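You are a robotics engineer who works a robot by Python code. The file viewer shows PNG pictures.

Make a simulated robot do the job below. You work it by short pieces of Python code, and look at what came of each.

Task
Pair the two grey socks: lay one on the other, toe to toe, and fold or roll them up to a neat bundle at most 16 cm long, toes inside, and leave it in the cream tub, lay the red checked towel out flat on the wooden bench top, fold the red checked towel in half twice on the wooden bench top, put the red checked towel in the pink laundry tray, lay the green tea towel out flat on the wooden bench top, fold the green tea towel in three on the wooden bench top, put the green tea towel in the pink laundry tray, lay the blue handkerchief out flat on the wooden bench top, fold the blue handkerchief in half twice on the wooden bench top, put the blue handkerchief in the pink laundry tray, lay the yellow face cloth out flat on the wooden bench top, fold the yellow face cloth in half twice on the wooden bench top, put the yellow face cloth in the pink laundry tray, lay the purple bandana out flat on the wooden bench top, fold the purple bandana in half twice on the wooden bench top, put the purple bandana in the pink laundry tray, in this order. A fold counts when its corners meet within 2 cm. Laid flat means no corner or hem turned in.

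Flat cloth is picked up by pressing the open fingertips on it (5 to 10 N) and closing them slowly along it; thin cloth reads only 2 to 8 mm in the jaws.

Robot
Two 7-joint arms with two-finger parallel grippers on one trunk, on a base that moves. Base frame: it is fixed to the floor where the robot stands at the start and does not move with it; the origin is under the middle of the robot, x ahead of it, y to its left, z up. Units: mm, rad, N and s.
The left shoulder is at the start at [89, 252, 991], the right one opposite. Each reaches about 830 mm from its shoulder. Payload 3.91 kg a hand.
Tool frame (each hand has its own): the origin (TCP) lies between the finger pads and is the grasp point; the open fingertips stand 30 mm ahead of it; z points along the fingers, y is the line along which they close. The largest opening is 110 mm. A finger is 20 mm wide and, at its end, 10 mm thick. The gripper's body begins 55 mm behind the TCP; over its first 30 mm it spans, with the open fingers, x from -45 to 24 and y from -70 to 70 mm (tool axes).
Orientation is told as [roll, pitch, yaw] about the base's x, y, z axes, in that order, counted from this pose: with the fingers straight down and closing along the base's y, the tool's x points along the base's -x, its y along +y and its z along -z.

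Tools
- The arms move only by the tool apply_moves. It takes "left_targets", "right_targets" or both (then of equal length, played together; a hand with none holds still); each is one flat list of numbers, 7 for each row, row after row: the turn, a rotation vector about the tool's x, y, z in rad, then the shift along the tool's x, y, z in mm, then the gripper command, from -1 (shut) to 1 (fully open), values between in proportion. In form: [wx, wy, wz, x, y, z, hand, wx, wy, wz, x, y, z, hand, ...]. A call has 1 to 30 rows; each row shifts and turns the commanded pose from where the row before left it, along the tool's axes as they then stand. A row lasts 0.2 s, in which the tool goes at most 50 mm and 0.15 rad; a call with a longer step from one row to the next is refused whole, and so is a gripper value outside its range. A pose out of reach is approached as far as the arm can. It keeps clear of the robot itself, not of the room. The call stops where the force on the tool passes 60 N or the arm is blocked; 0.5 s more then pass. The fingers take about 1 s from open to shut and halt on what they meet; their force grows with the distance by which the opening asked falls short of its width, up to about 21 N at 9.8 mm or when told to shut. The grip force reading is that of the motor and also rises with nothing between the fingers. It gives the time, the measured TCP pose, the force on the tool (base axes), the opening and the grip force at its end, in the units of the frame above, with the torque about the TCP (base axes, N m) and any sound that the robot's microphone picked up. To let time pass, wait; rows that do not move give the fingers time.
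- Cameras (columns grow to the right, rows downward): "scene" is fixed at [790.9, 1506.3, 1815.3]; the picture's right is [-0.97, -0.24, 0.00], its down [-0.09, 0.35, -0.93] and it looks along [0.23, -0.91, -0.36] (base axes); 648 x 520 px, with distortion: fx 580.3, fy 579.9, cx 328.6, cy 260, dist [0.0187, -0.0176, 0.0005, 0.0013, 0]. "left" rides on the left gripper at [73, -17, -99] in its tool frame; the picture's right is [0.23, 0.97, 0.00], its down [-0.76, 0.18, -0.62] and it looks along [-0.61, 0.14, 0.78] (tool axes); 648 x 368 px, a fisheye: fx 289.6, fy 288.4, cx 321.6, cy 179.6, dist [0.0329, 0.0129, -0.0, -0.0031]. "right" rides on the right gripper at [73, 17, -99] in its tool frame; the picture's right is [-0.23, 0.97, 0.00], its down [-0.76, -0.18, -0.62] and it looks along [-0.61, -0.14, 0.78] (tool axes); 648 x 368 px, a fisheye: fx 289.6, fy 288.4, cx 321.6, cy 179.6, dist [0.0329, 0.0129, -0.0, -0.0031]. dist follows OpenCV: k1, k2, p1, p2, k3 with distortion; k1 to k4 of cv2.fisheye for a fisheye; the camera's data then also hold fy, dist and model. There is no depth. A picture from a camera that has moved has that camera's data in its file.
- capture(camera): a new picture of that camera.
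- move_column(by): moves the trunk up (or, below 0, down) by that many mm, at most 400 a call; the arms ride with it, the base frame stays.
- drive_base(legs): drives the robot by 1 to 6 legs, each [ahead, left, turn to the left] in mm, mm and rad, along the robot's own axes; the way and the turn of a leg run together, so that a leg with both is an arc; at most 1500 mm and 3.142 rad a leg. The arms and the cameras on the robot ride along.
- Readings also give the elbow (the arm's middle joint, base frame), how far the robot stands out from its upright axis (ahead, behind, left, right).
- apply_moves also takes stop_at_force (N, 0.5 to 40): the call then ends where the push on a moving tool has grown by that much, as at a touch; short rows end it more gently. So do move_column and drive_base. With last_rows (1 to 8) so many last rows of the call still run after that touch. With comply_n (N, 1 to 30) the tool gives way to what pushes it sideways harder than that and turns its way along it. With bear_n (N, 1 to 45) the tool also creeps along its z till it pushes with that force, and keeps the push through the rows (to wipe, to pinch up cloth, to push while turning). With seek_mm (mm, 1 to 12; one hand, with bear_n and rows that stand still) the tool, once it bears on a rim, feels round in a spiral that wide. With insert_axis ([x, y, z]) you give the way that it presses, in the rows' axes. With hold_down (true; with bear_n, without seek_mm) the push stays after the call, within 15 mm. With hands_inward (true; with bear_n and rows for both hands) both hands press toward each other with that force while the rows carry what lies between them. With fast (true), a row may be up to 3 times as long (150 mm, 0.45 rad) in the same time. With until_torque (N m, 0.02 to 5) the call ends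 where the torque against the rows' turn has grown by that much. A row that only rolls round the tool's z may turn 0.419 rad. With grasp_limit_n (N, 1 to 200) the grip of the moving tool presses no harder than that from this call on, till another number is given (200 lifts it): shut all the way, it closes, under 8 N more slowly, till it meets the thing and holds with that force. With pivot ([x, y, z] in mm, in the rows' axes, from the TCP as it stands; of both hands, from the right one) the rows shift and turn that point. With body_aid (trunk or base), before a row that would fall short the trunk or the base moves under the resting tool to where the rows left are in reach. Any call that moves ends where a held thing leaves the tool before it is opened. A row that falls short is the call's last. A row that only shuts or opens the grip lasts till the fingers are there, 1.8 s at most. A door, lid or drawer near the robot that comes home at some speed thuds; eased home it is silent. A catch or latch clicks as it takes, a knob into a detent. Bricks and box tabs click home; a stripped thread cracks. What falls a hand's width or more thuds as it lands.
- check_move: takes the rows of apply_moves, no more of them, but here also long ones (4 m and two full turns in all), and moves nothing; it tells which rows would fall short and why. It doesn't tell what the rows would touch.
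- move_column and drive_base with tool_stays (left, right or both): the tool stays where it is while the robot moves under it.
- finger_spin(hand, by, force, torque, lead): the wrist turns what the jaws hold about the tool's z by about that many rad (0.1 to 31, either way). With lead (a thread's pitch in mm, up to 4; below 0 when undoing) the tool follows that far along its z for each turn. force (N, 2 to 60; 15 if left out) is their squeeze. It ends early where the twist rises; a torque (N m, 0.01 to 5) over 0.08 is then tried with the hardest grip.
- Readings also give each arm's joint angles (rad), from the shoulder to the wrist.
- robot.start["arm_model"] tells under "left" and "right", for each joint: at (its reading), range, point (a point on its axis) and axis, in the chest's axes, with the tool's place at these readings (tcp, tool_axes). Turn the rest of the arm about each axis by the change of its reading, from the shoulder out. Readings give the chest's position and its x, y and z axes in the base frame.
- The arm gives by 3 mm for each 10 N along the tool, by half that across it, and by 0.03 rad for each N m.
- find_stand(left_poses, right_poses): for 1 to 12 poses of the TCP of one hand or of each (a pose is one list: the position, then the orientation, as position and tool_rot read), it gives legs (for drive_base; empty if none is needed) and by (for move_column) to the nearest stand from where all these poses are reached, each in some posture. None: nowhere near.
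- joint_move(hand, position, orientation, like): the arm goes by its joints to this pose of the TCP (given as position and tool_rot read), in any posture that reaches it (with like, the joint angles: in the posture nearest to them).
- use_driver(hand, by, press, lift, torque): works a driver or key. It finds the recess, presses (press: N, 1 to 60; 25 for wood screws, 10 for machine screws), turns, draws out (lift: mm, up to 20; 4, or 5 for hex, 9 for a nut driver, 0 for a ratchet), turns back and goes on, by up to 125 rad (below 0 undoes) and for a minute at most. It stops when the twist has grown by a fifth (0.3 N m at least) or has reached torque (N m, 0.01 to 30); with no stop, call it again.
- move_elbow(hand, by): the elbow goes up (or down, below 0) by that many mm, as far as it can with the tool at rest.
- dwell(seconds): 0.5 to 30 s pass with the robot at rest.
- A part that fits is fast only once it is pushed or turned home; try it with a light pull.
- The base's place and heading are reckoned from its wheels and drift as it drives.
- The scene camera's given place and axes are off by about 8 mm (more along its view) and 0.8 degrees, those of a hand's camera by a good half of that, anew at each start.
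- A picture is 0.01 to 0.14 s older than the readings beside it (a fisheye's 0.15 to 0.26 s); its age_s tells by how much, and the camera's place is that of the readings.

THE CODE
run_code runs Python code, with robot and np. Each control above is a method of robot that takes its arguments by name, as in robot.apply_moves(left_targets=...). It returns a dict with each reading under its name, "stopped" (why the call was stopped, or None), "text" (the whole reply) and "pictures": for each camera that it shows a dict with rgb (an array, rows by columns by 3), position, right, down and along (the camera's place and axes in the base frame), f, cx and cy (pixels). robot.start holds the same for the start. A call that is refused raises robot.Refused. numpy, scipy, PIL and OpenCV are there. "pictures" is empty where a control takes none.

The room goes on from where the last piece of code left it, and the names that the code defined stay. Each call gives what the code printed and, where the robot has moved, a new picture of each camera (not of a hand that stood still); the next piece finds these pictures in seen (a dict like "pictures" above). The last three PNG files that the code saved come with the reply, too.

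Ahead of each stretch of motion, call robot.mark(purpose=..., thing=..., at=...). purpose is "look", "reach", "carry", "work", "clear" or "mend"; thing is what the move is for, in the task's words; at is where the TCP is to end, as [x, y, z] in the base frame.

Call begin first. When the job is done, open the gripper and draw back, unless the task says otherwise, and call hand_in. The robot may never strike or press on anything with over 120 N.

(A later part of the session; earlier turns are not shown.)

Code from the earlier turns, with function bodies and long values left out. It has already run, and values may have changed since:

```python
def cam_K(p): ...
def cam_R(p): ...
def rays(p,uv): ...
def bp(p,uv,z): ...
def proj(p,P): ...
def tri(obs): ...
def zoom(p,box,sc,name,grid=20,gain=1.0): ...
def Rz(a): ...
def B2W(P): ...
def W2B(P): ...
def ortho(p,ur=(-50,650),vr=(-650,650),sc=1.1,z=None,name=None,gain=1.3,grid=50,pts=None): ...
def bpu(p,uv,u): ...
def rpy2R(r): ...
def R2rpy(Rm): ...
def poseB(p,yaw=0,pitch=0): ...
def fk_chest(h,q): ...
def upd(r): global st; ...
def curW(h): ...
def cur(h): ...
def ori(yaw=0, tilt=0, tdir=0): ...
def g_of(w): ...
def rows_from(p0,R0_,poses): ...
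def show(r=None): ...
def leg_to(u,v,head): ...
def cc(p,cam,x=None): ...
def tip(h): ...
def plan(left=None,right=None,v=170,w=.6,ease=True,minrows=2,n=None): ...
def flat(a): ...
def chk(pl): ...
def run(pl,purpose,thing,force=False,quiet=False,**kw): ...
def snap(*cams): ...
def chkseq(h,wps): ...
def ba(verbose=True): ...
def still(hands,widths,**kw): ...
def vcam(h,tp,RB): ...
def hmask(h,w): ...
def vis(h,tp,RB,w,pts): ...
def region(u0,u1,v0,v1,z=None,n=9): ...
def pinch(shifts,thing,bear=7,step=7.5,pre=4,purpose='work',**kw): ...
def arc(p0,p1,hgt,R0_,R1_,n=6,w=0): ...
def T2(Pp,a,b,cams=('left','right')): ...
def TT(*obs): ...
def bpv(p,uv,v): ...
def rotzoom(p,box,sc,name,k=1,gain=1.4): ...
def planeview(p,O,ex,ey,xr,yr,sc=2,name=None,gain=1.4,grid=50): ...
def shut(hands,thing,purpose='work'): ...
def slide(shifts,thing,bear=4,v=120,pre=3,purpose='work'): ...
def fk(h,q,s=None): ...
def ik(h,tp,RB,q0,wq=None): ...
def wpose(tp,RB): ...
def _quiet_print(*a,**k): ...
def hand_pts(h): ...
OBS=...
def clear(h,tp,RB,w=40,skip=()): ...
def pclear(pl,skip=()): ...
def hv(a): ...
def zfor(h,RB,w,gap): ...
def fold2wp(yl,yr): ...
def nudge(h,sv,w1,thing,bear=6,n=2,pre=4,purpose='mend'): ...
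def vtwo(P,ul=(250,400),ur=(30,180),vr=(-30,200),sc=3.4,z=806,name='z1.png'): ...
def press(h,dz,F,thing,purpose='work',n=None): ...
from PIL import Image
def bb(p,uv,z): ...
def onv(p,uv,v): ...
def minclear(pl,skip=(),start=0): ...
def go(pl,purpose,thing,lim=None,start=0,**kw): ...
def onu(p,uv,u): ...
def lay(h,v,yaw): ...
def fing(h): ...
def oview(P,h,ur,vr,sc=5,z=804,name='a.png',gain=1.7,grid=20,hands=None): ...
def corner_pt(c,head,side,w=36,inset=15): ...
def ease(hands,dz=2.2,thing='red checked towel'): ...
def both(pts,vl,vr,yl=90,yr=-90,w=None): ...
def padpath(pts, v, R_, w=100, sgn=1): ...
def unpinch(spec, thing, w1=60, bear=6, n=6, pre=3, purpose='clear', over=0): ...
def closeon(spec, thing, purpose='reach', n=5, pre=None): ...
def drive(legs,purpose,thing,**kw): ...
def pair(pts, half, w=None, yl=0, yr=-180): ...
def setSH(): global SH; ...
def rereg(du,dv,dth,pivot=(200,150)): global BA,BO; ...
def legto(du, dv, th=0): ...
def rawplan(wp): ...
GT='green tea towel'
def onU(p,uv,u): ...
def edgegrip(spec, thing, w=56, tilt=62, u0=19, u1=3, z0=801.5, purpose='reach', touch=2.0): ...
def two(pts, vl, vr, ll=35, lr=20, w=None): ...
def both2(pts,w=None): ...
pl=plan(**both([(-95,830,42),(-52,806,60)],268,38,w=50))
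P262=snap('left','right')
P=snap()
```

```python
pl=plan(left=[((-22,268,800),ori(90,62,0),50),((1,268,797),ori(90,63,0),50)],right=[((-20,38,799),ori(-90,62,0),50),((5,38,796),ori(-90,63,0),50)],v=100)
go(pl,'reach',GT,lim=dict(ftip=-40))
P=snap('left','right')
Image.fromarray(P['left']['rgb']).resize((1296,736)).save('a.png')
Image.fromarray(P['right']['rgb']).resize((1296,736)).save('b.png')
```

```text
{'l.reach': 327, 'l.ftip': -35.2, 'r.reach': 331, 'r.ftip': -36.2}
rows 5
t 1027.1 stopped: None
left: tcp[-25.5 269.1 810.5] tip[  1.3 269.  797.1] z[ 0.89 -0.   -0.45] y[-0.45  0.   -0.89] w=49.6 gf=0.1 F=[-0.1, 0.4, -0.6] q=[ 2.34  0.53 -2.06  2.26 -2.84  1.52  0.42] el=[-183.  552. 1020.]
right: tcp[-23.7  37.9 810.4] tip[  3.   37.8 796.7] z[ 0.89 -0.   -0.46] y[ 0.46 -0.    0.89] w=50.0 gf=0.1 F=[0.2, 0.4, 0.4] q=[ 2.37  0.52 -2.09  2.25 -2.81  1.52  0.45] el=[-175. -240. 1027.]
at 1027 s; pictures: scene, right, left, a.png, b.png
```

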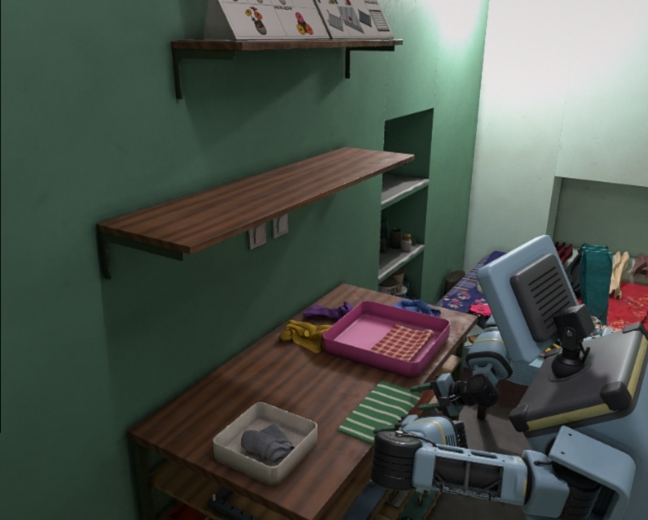

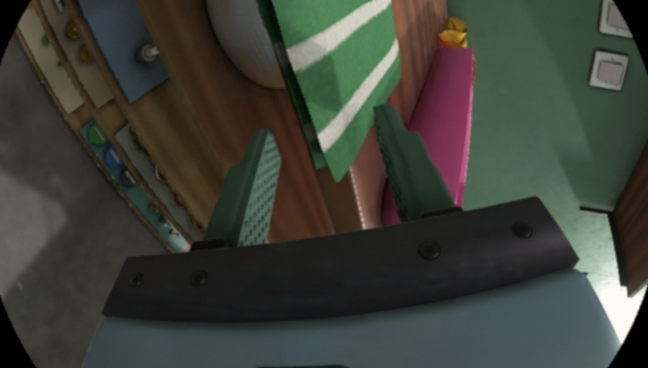

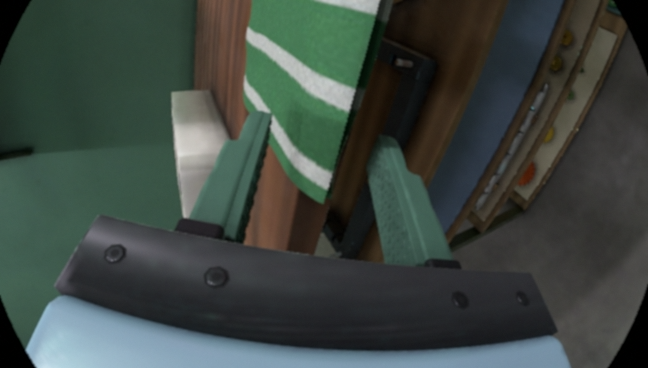

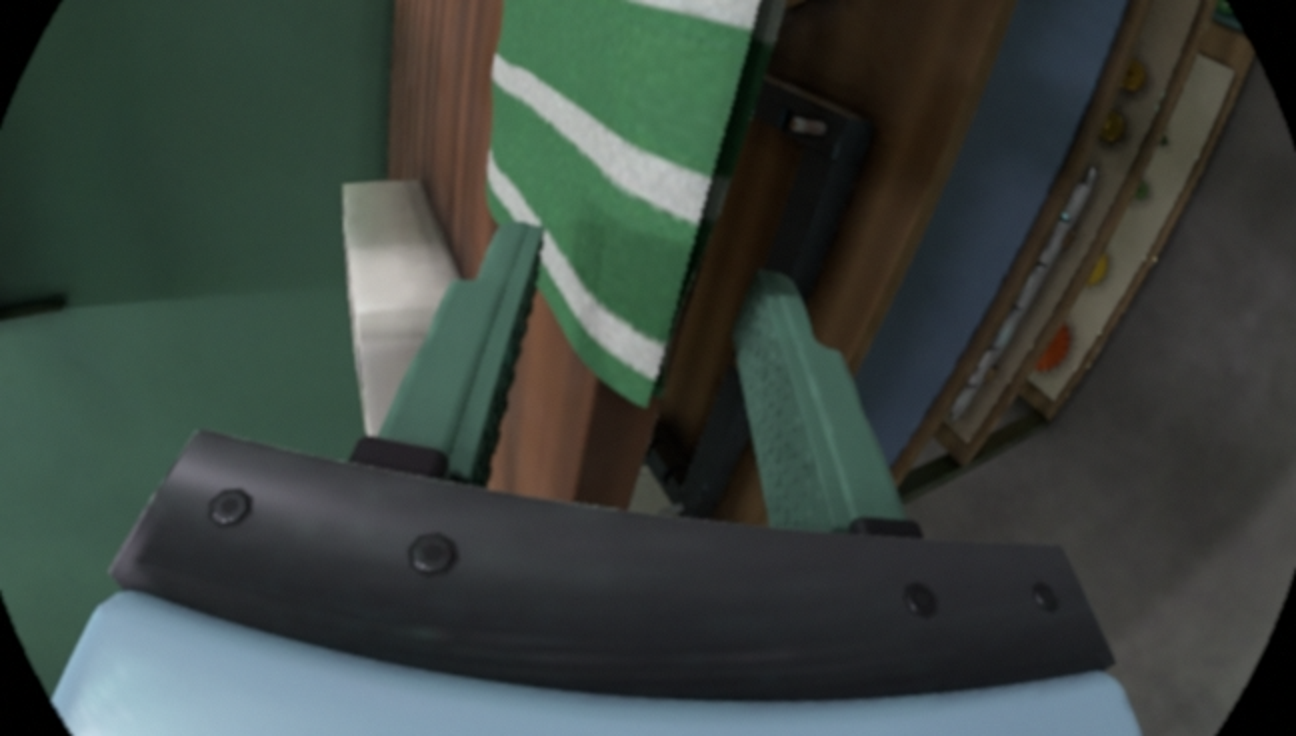

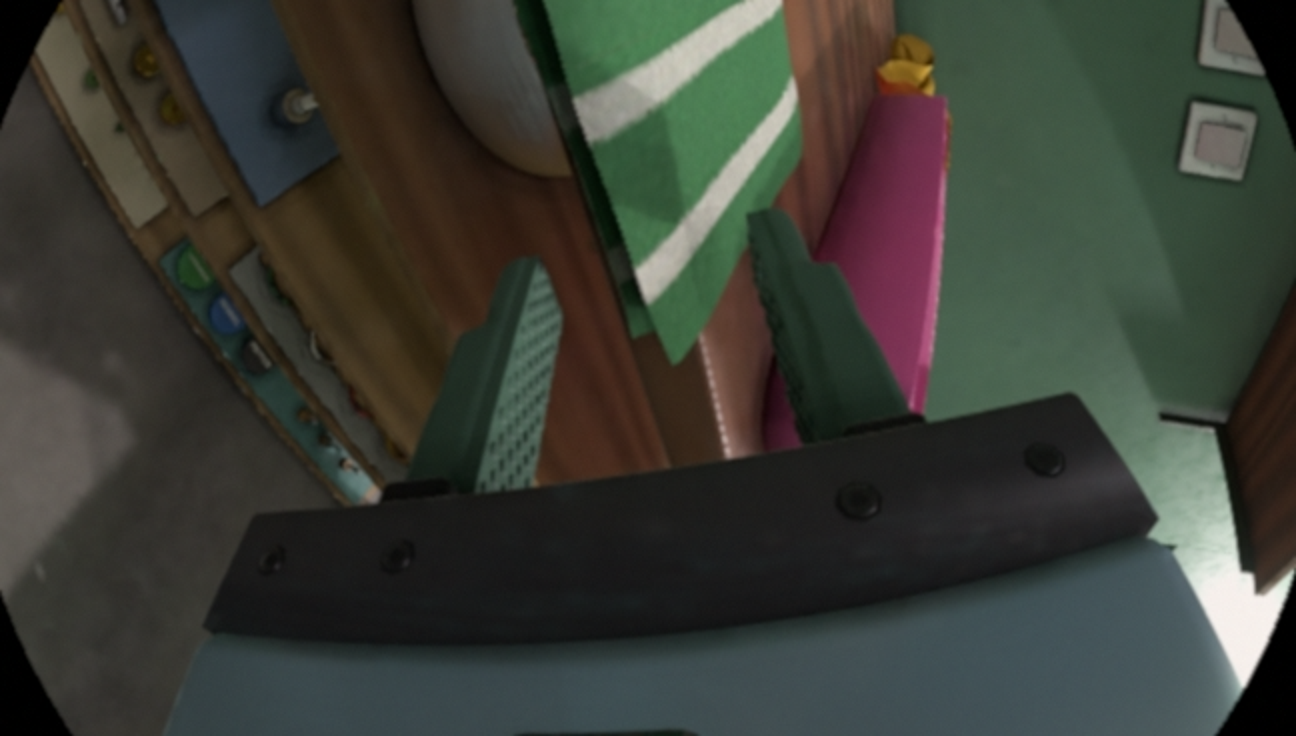

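```python
closeon({'left':(2,0,3),'right':(4,0,3)},GT,n=4)
P=snap('left','right')
Image.fromarray(P['left']['rgb']).resize((1296,736)).save('a.png')
Image.fromarray(P['right']['rgb']).resize((1296,736)).save('b.png')
```

```text
t 1033.4 stopped: None
left: tcp[-26.2 268.4 813.7] tip[  0.7 268.3 800.4] z[ 0.9  -0.   -0.44] y[-0.44  0.   -0.9 ] w=6.8 gf=2.0 F=[-1.1, 0.2, 2.3] q=[ 2.35  0.53 -2.05  2.26 -2.83  1.52  0.41] el=[-183.  551. 1024.]
right: tcp[-18.1  38.7 814.1] tip[  8.8  38.7 800.7] z[ 0.89 -0.   -0.45] y[ 0.45 -0.    0.89] w=7.7 gf=3.6 F=[-2.0, -1.3, 3.4] q=[ 2.37  0.52 -2.08  2.24 -2.8   1.51  0.44] el=[-172. -238. 1031.]
at 1033 s; pictures: scene, right, left, a.png, b.png
```

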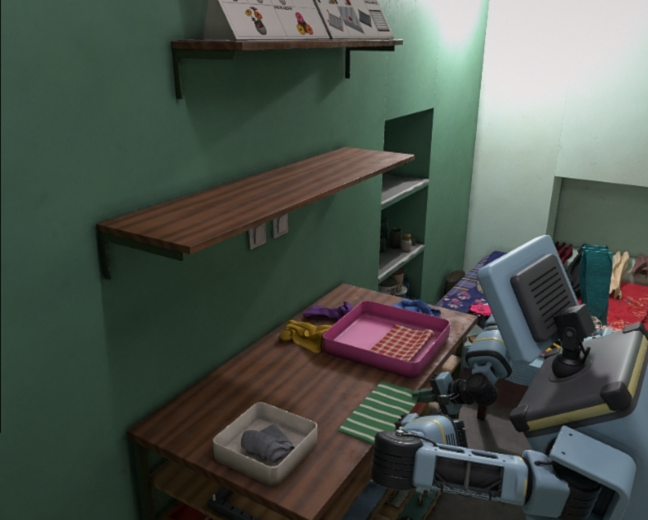

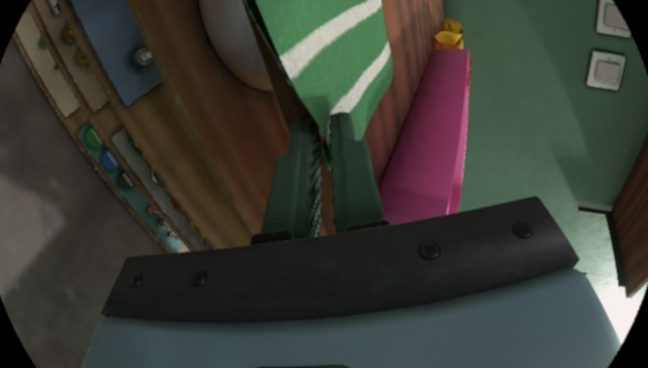

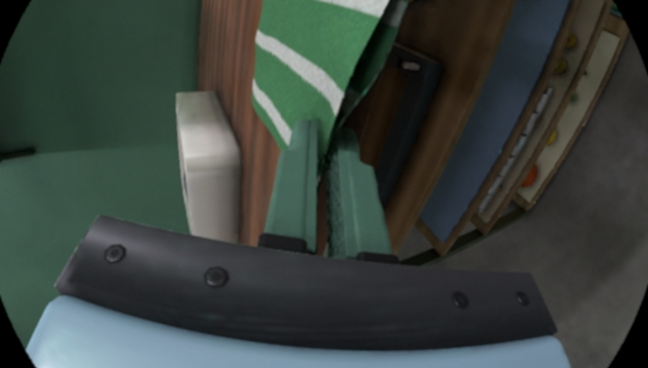

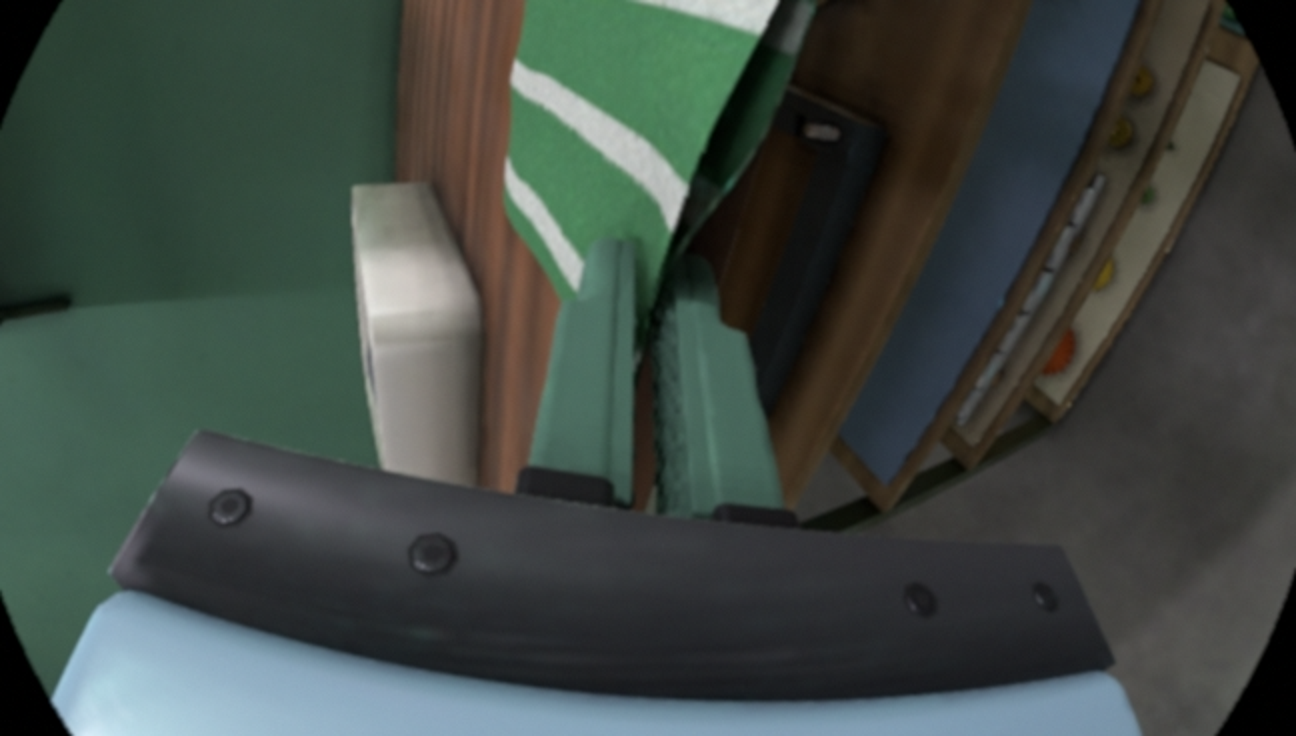

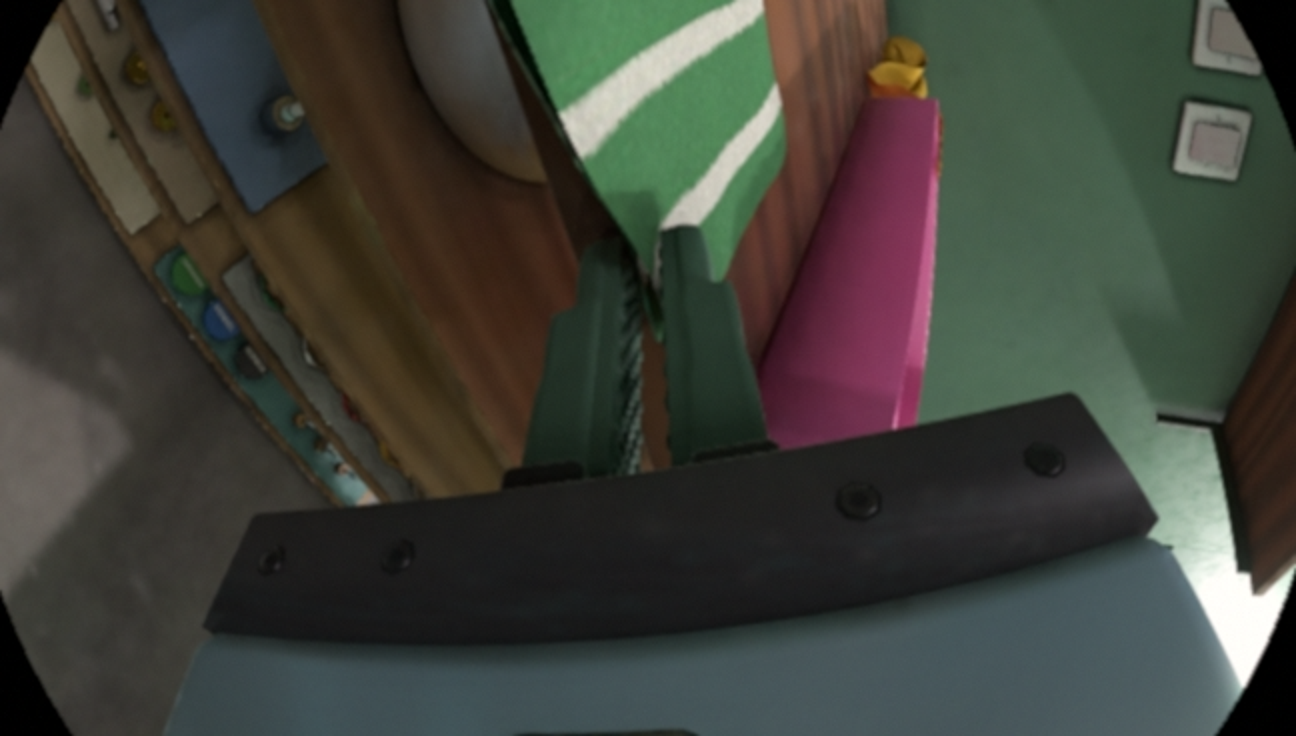

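```python
pl=plan(left=[((-3,268.5,818),ori(90,62,0),0),((15,268.5,880),ori(90,50,0),0),((42,268.5,955),ori(90,36,0),0),((50,268.5,1000),ori(90,30,0),0)],
        right=[((4,38.5,818),ori(-90,62,0),0),((20,38.5,880),ori(-90,50,0),0),((44,38.5,955),ori(-90,36,0),0),((50,38.5,1000),ori(-90,30,0),0)],v=130)
print(chk(pl))
go(pl,'carry',GT,lim=dict(ftip=-40))
P=snap()
Image.fromarray(P['left']['rgb']).resize((1296,736)).save('a.png')
Image.fromarray(P['right']['rgb']).resize((1296,736)).save('b.png')
zoom(P['scene'],(300,280,520,460),5,'c.png',gain=1.3)
```

```text
every row is in reach
{'l.reach': 482, 'l.ftip': -2.8, 'r.reach': 481, 'r.ftip': -2.6}
rows 10
t 1036.0 stopped: None
left: tcp[  36.9  267.7 1024.2] tip[ 51.8 267.7 998.2] z[ 0.5  -0.   -0.87] y[-0.87  0.   -0.5 ] w=3.7 gf=21.4 F=[0.1, -0.1, 0.3] q=[ 2.67  0.48 -1.62  1.62 -1.62  1.5  -0.44] el=[-204.  532. 1130.]
right: tcp[  35.9   37.9 1024. ] tip[ 50.8  37.8 998. ] z[ 0.5  -0.   -0.87] y[0.87 0.   0.5 ] w=3.5 gf=20.9 F=[0.0, 0.6, 0.7] q=[ 2.7   0.49 -1.66  1.63 -1.6   1.48 -0.42] el=[-204. -229. 1139.]
at 1037 s; pictures: scene, right, left, a.png, b.png, c.png
```

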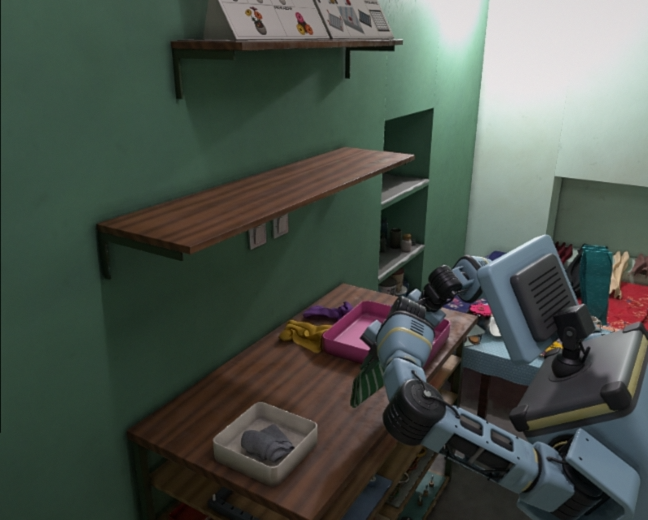

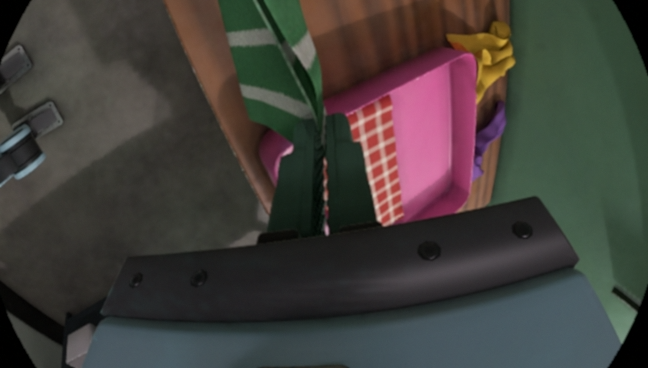

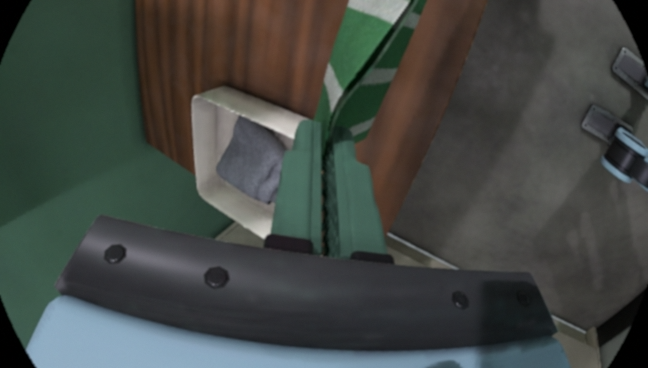

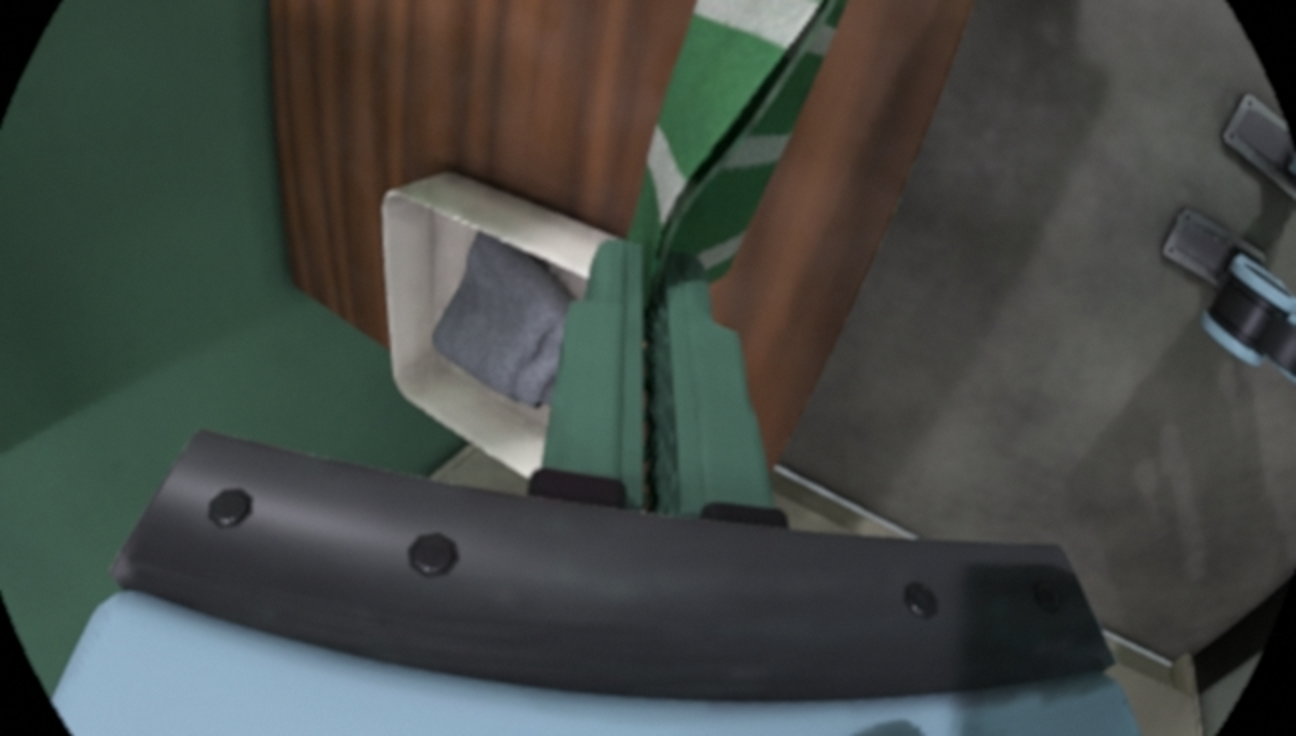

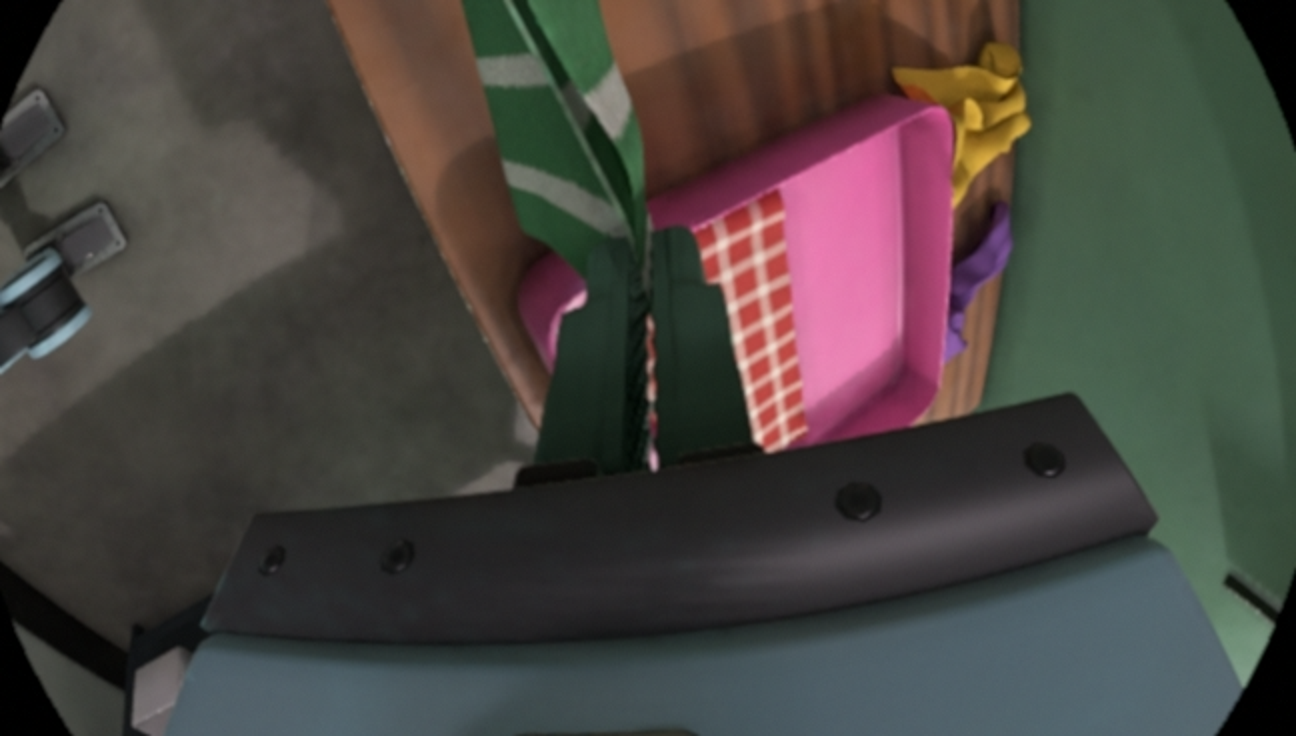

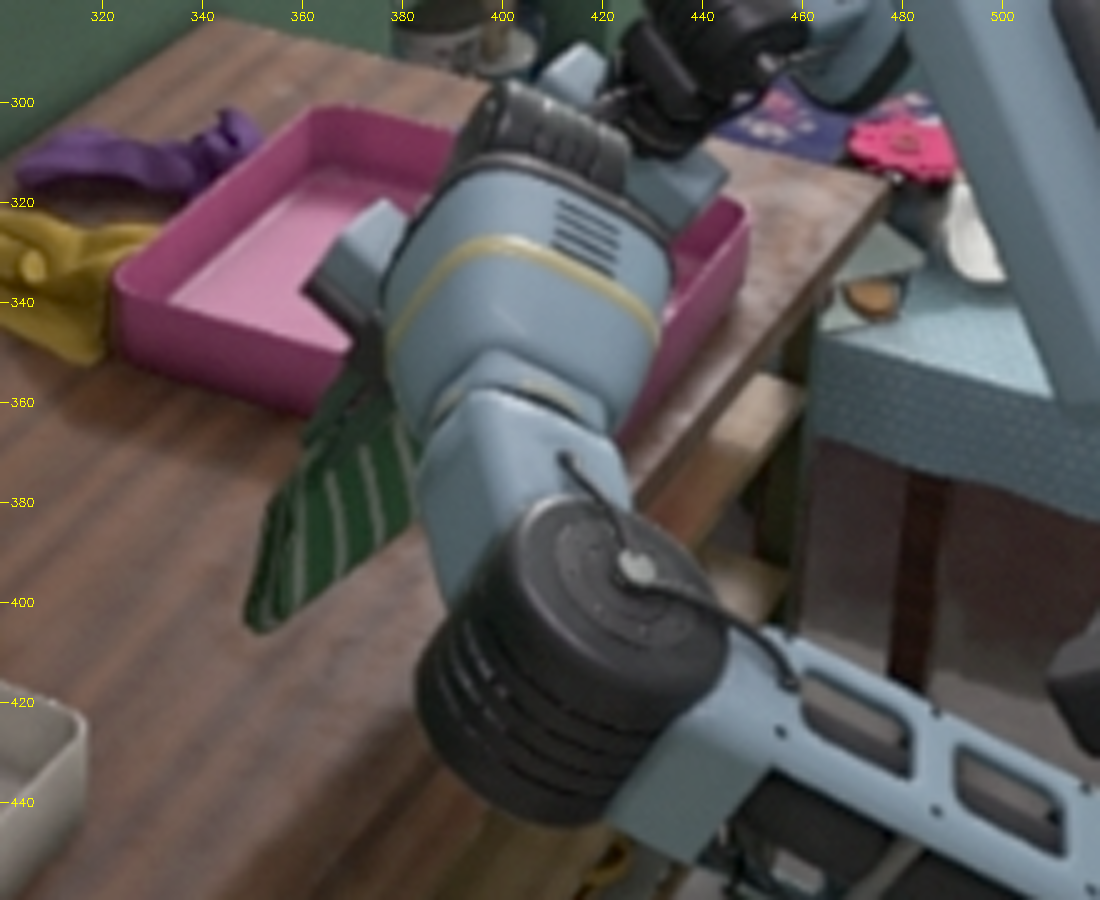

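```python
print(onv(cc(P['scene'],'scene'),(352,406),290))
lg=legto(-3,-265);print(lg)
drive([lg],'carry',GT)
P=snap()
Image.fromarray(P['left']['rgb']).resize((1296,736)).save('a.png')
Image.fromarray(P['right']['rgb']).resize((1296,736)).save('b.png')
zoom(P['scene'],(250,230,470,410),5,'c.png',gain=1.3)
```

```text
[ 75. 290. 909.]
[283.9, -266.5, -0.007]
base offset [  -1.7 -261. ] heading -0.002 dz 1
t 1039.7 stopped: None
left: tcp[ 319.3    4.4 1024.8] tip[334.3   4.3 998.8] z[ 0.5  -0.   -0.87] y[-0.87 -0.   -0.5 ] w=3.7 gf=20.9 F=[-0.6, -0.5, -0.7] q=[ 2.67  0.48 -1.62  1.62 -1.62  1.5  -0.44] el=[  77.  269. 1131.]
right: tcp[ 316.2 -224.9 1024.3] tip[ 331.1 -225.2  998.3] z[ 0.5  -0.01 -0.87] y[ 0.87 -0.    0.5 ] w=3.5 gf=21.0 F=[0.2, -0.1, 0.5] q=[ 2.7   0.48 -1.66  1.63 -1.6   1.48 -0.42] el=[  78. -491. 1141.]
at 1040 s; pictures: scene, right, left, a.png, b.png, c.png
```

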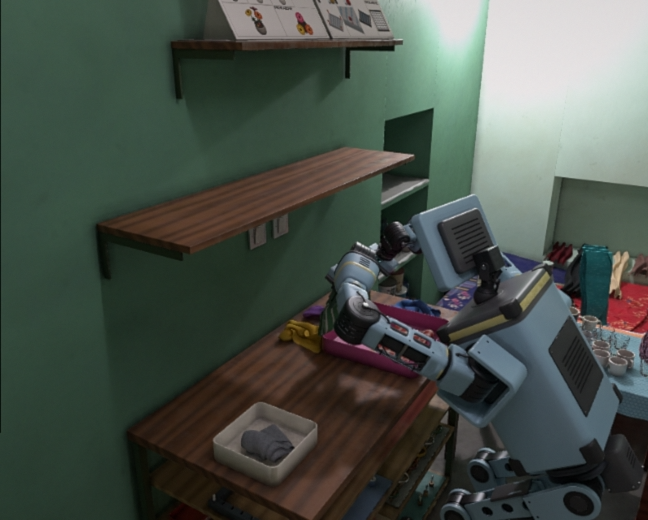

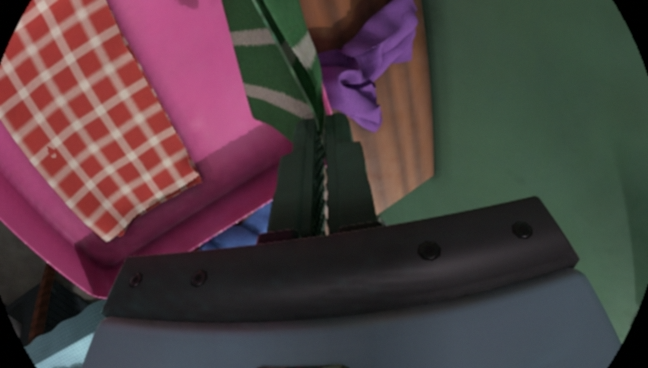

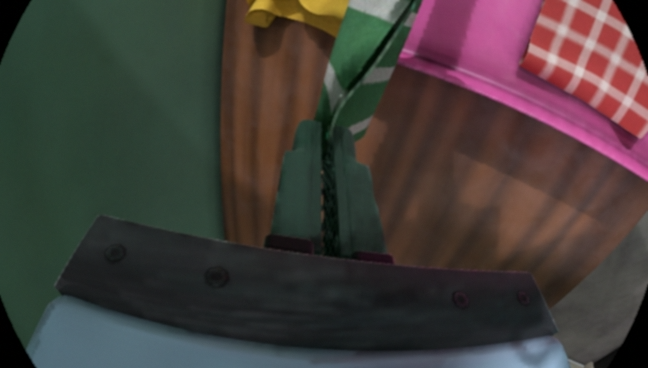

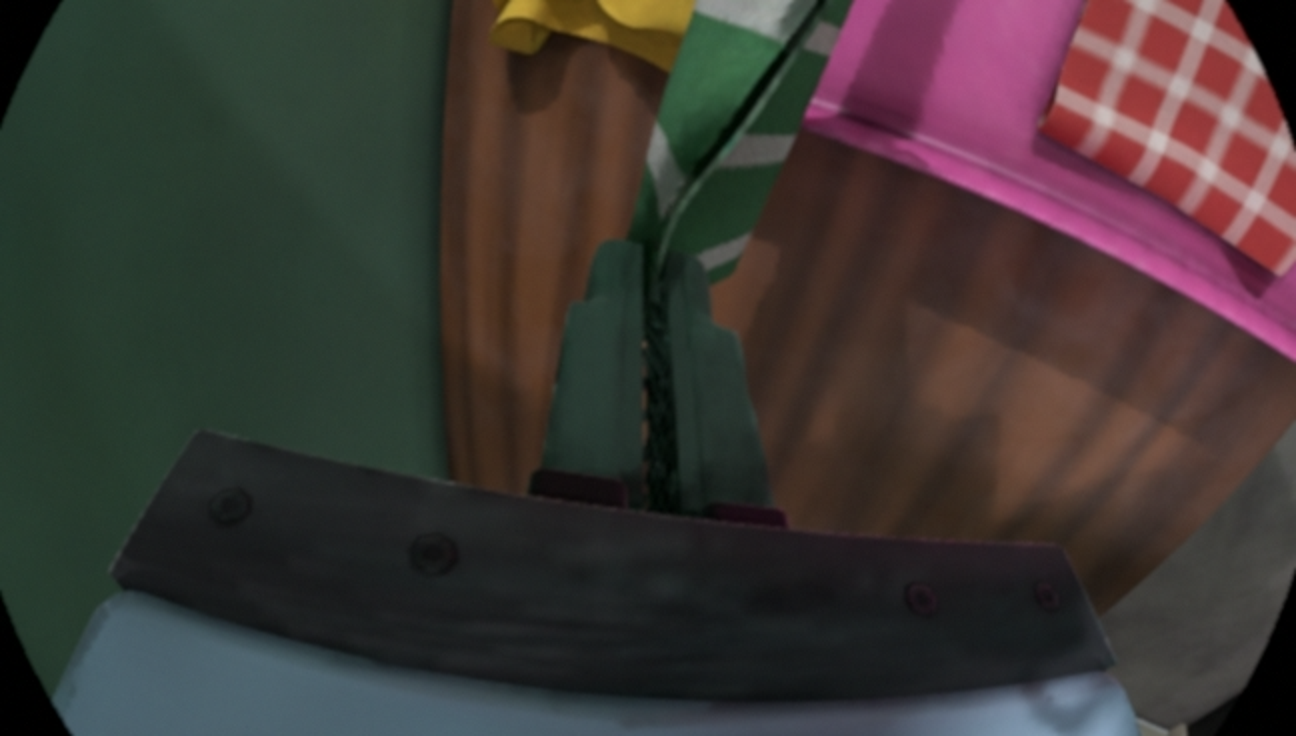

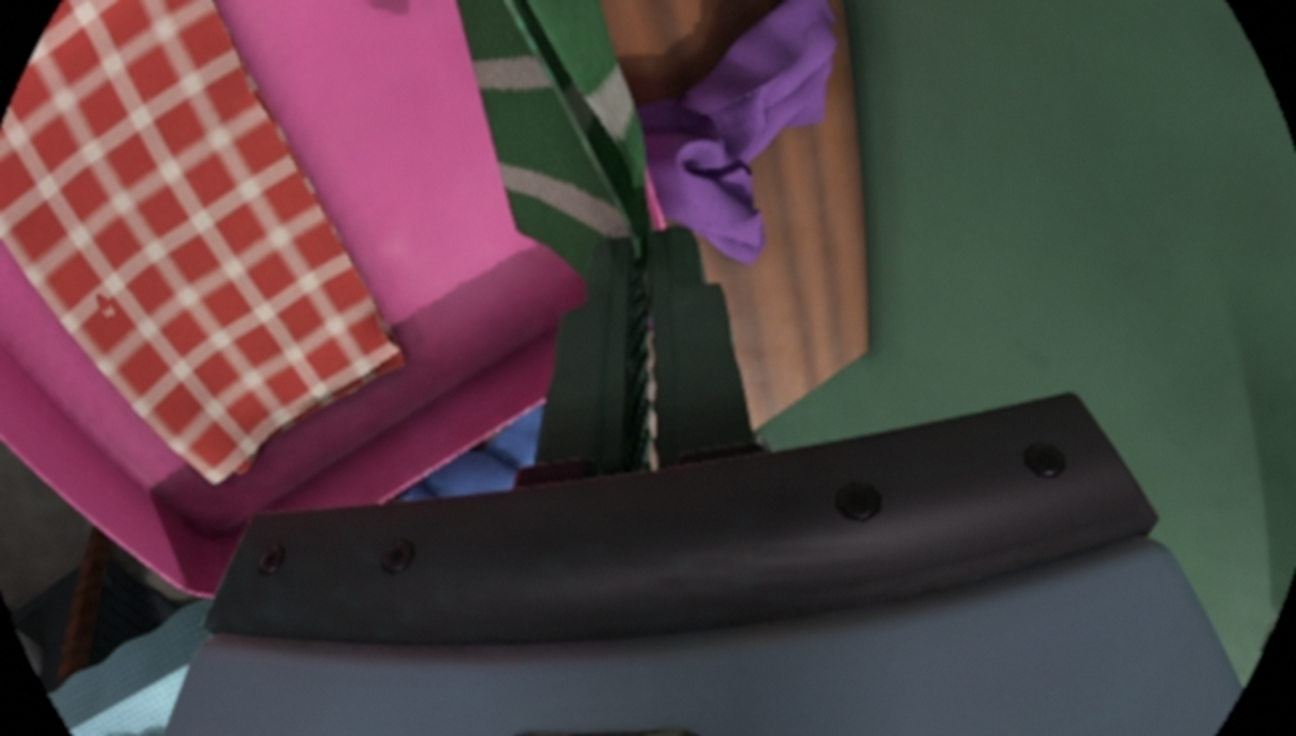

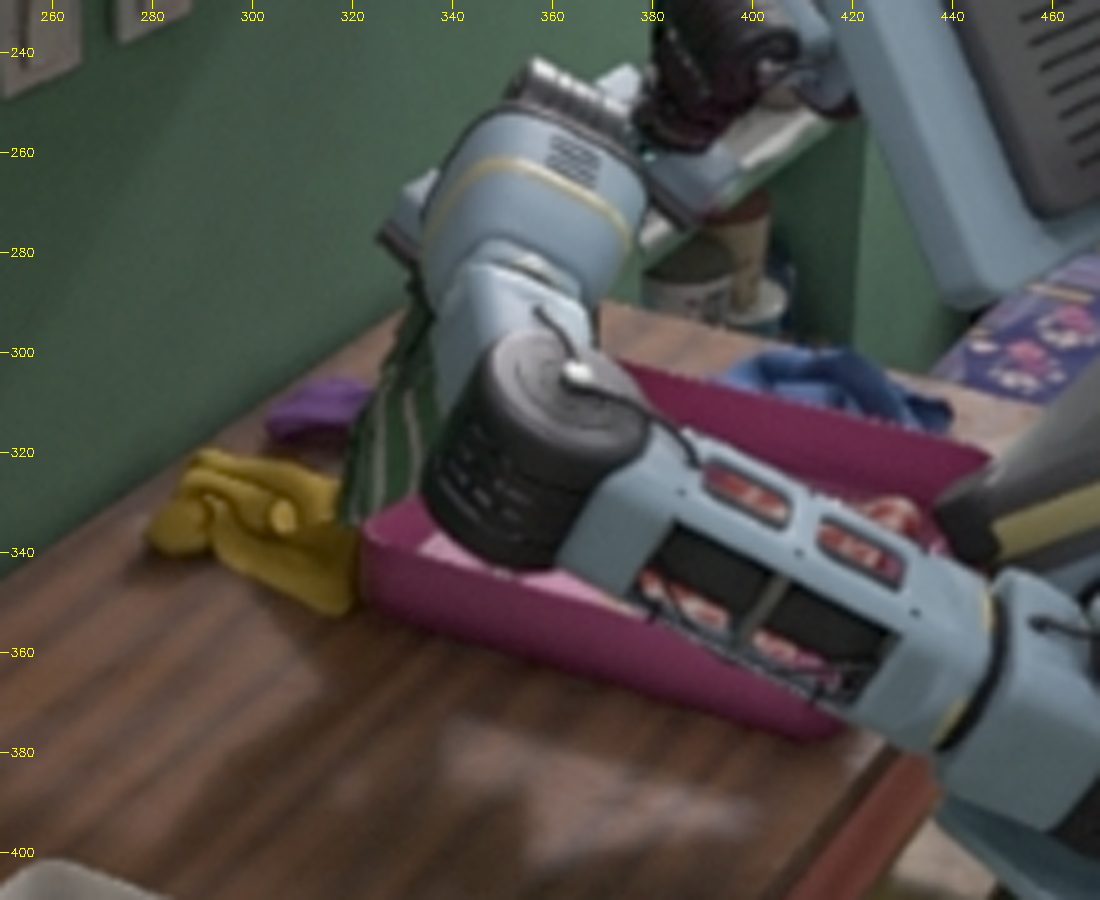

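```python
r_=cc(P['right'],'right');l_=cc(P['left'],'left')
print('red corners',bb(r_,(200,180),811),bb(r_,(108,240),811),bb(l_,(521,64),811),bb(l_,(639,137),811))
print('right rim',bb(r_,(270,200),858),bb(r_,(192,250),858),'left rim',bb(l_,(410,62),858),bb(l_,(640,176),858))
print(OBS)
a=ortho(r_,(0,620),(-600,100),1.4,z=804,gain=1.5);b=ortho(l_,(0,620),(-600,100),1.4,z=804,gain=1.5)
Image.fromarray(a).save('a.png');Image.fromarray(b).save('b.png')
print(onv(cc(P['scene'],'scene'),(320,335),26))
```

```text
red corners [ 245. -319.  811.] [ 103. -329.  811.] [239. -60. 811.] [ 92. -61. 811.]
right rim [ 306. -359.  858.] [ 199. -368.  858.] left rim [332. -24. 858.] [ 97. -35. 858.]
{'tub': ((130, 349, 0), (333, 552, 869)), 'bench': ((10, -590, 0), (612, 590, 801)), 'wall': ((608, -2000, 0), (900, 2000, 3000)), 'shelf': ((311, -700, 1370), (620, 700, 1410)), 'trayL': ((33, -54, 0), (390, -45, 859)), 'trayR': ((33, -392, 0), (395, -380, 859)), 'trayN': ((30, -392, 0), (42, -46, 859)), 'trayF': ((382, -392, 0), (395, -46, 859))}
[327.  26. 922.]
at 1040 s; pictures: a.png, b.png
```

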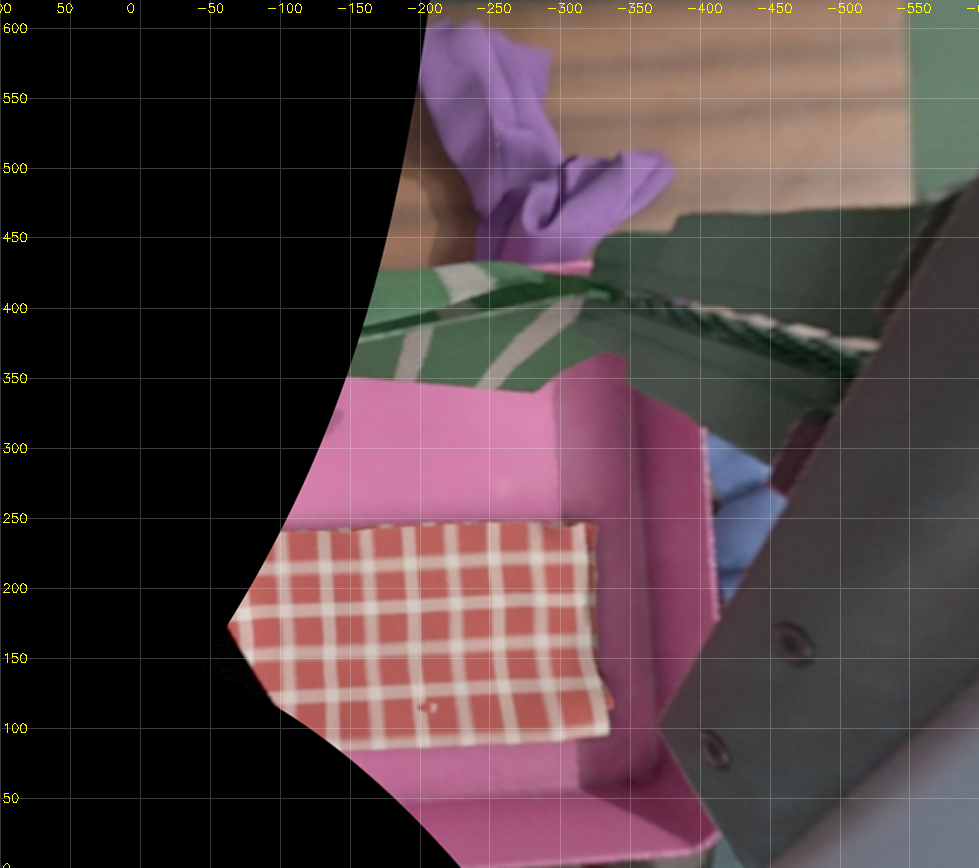

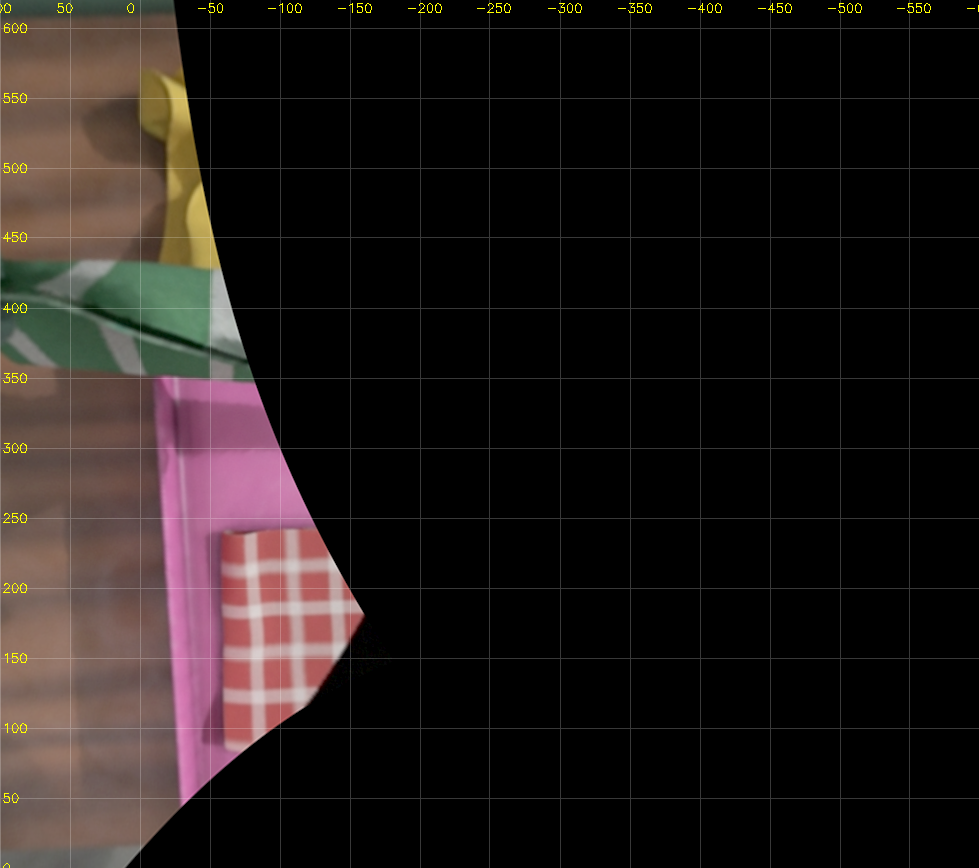

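```python
print(onv(r_,(258,117),-250),onv(l_,(364,140),26))
rereg(1,13,0.015,pivot=(200,-200));show()
def GW(u,z,t,vc=-207,half=115,rot=0.015,w=None):
    return ((u-rot*half,vc+half,z),ori(90+np.degrees(rot),t,np.degrees(rot)),w),((u+rot*half,vc-half,z),ori(-90+np.degrees(rot),t,np.degrees(rot)),w)
def GP(pts,**k):
    L=[GW(*p[:3],**dict(k,**(p[3] if len(p)>3 else {}))) for p in pts];return dict(left=[x[0] for x in L],right=[x[1] for x in L])
pl=plan(**GP([(335,992,30,dict(vc=-195)),(340,938,30)]),v=110);print(chk(pl))
go(pl,'carry',GT)
P=snap()
Image.fromarray(P['left']['rgb']).resize((1296,736)).save('a.png')
Image.fromarray(P['right']['rgb']).resize((1296,736)).save('b.png')
zoom(P['scene'],(250,230,470,410),5,'c.png',gain=1.3)
```

```text
[ 324. -250.  886.] [331.  26. 933.]
base offset [  -1.4 -266.8] heading -0.017 dz 1
t 1039.7 stopped: None
left: tcp[ 321.2  -10.4 1024.8] tip[336.2 -10.7 998.8] z[ 0.5  -0.01 -0.87] y[-0.87  0.01 -0.5 ] w=3.7 gf=20.9 F=[-0.6, -0.5, -0.7] q=[ 2.67  0.48 -1.62  1.62 -1.62  1.5  -0.44] el=[  83.  258. 1131.]
right: tcp[ 314.6 -239.7 1024.3] tip[ 329.5 -240.1  998.3] z[ 0.5  -0.01 -0.87] y[ 0.87 -0.01  0.5 ] w=3.5 gf=21.0 F=[0.2, -0.1, 0.5] q=[ 2.7   0.48 -1.66  1.63 -1.6   1.48 -0.42] el=[  72. -502. 1141.]
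every row is in reach
{'l.reach': 499, 'r.reach': 477}
rows 8
t 1044.9 stopped: None
left: tcp[322.2 -92.6 964.1] tip[337.3 -92.5 938.2] z[ 0.5   0.   -0.86] y[-0.86 -0.01 -0.5 ] w=3.7 gf=20.8 F=[-0.1, -0.2, 0.4] q=[ 2.58  0.28 -1.66  1.56 -1.72  1.45 -0.26] el=[ 112.  190. 1111.]
right: tcp[ 328.6 -323.2  965.2] tip[ 343.6 -323.2  939.2] z[ 0.5   0.   -0.87] y[0.87 0.01 0.5 ] w=3.5 gf=20.9 F=[-0.9, 0.5, 0.4] q=[ 2.6   0.72 -1.7   1.75 -1.7   1.37 -0.54] el=[  46. -566. 1092.]
at 1045 s; pictures: scene, right, left, a.png, b.png, c.png
```

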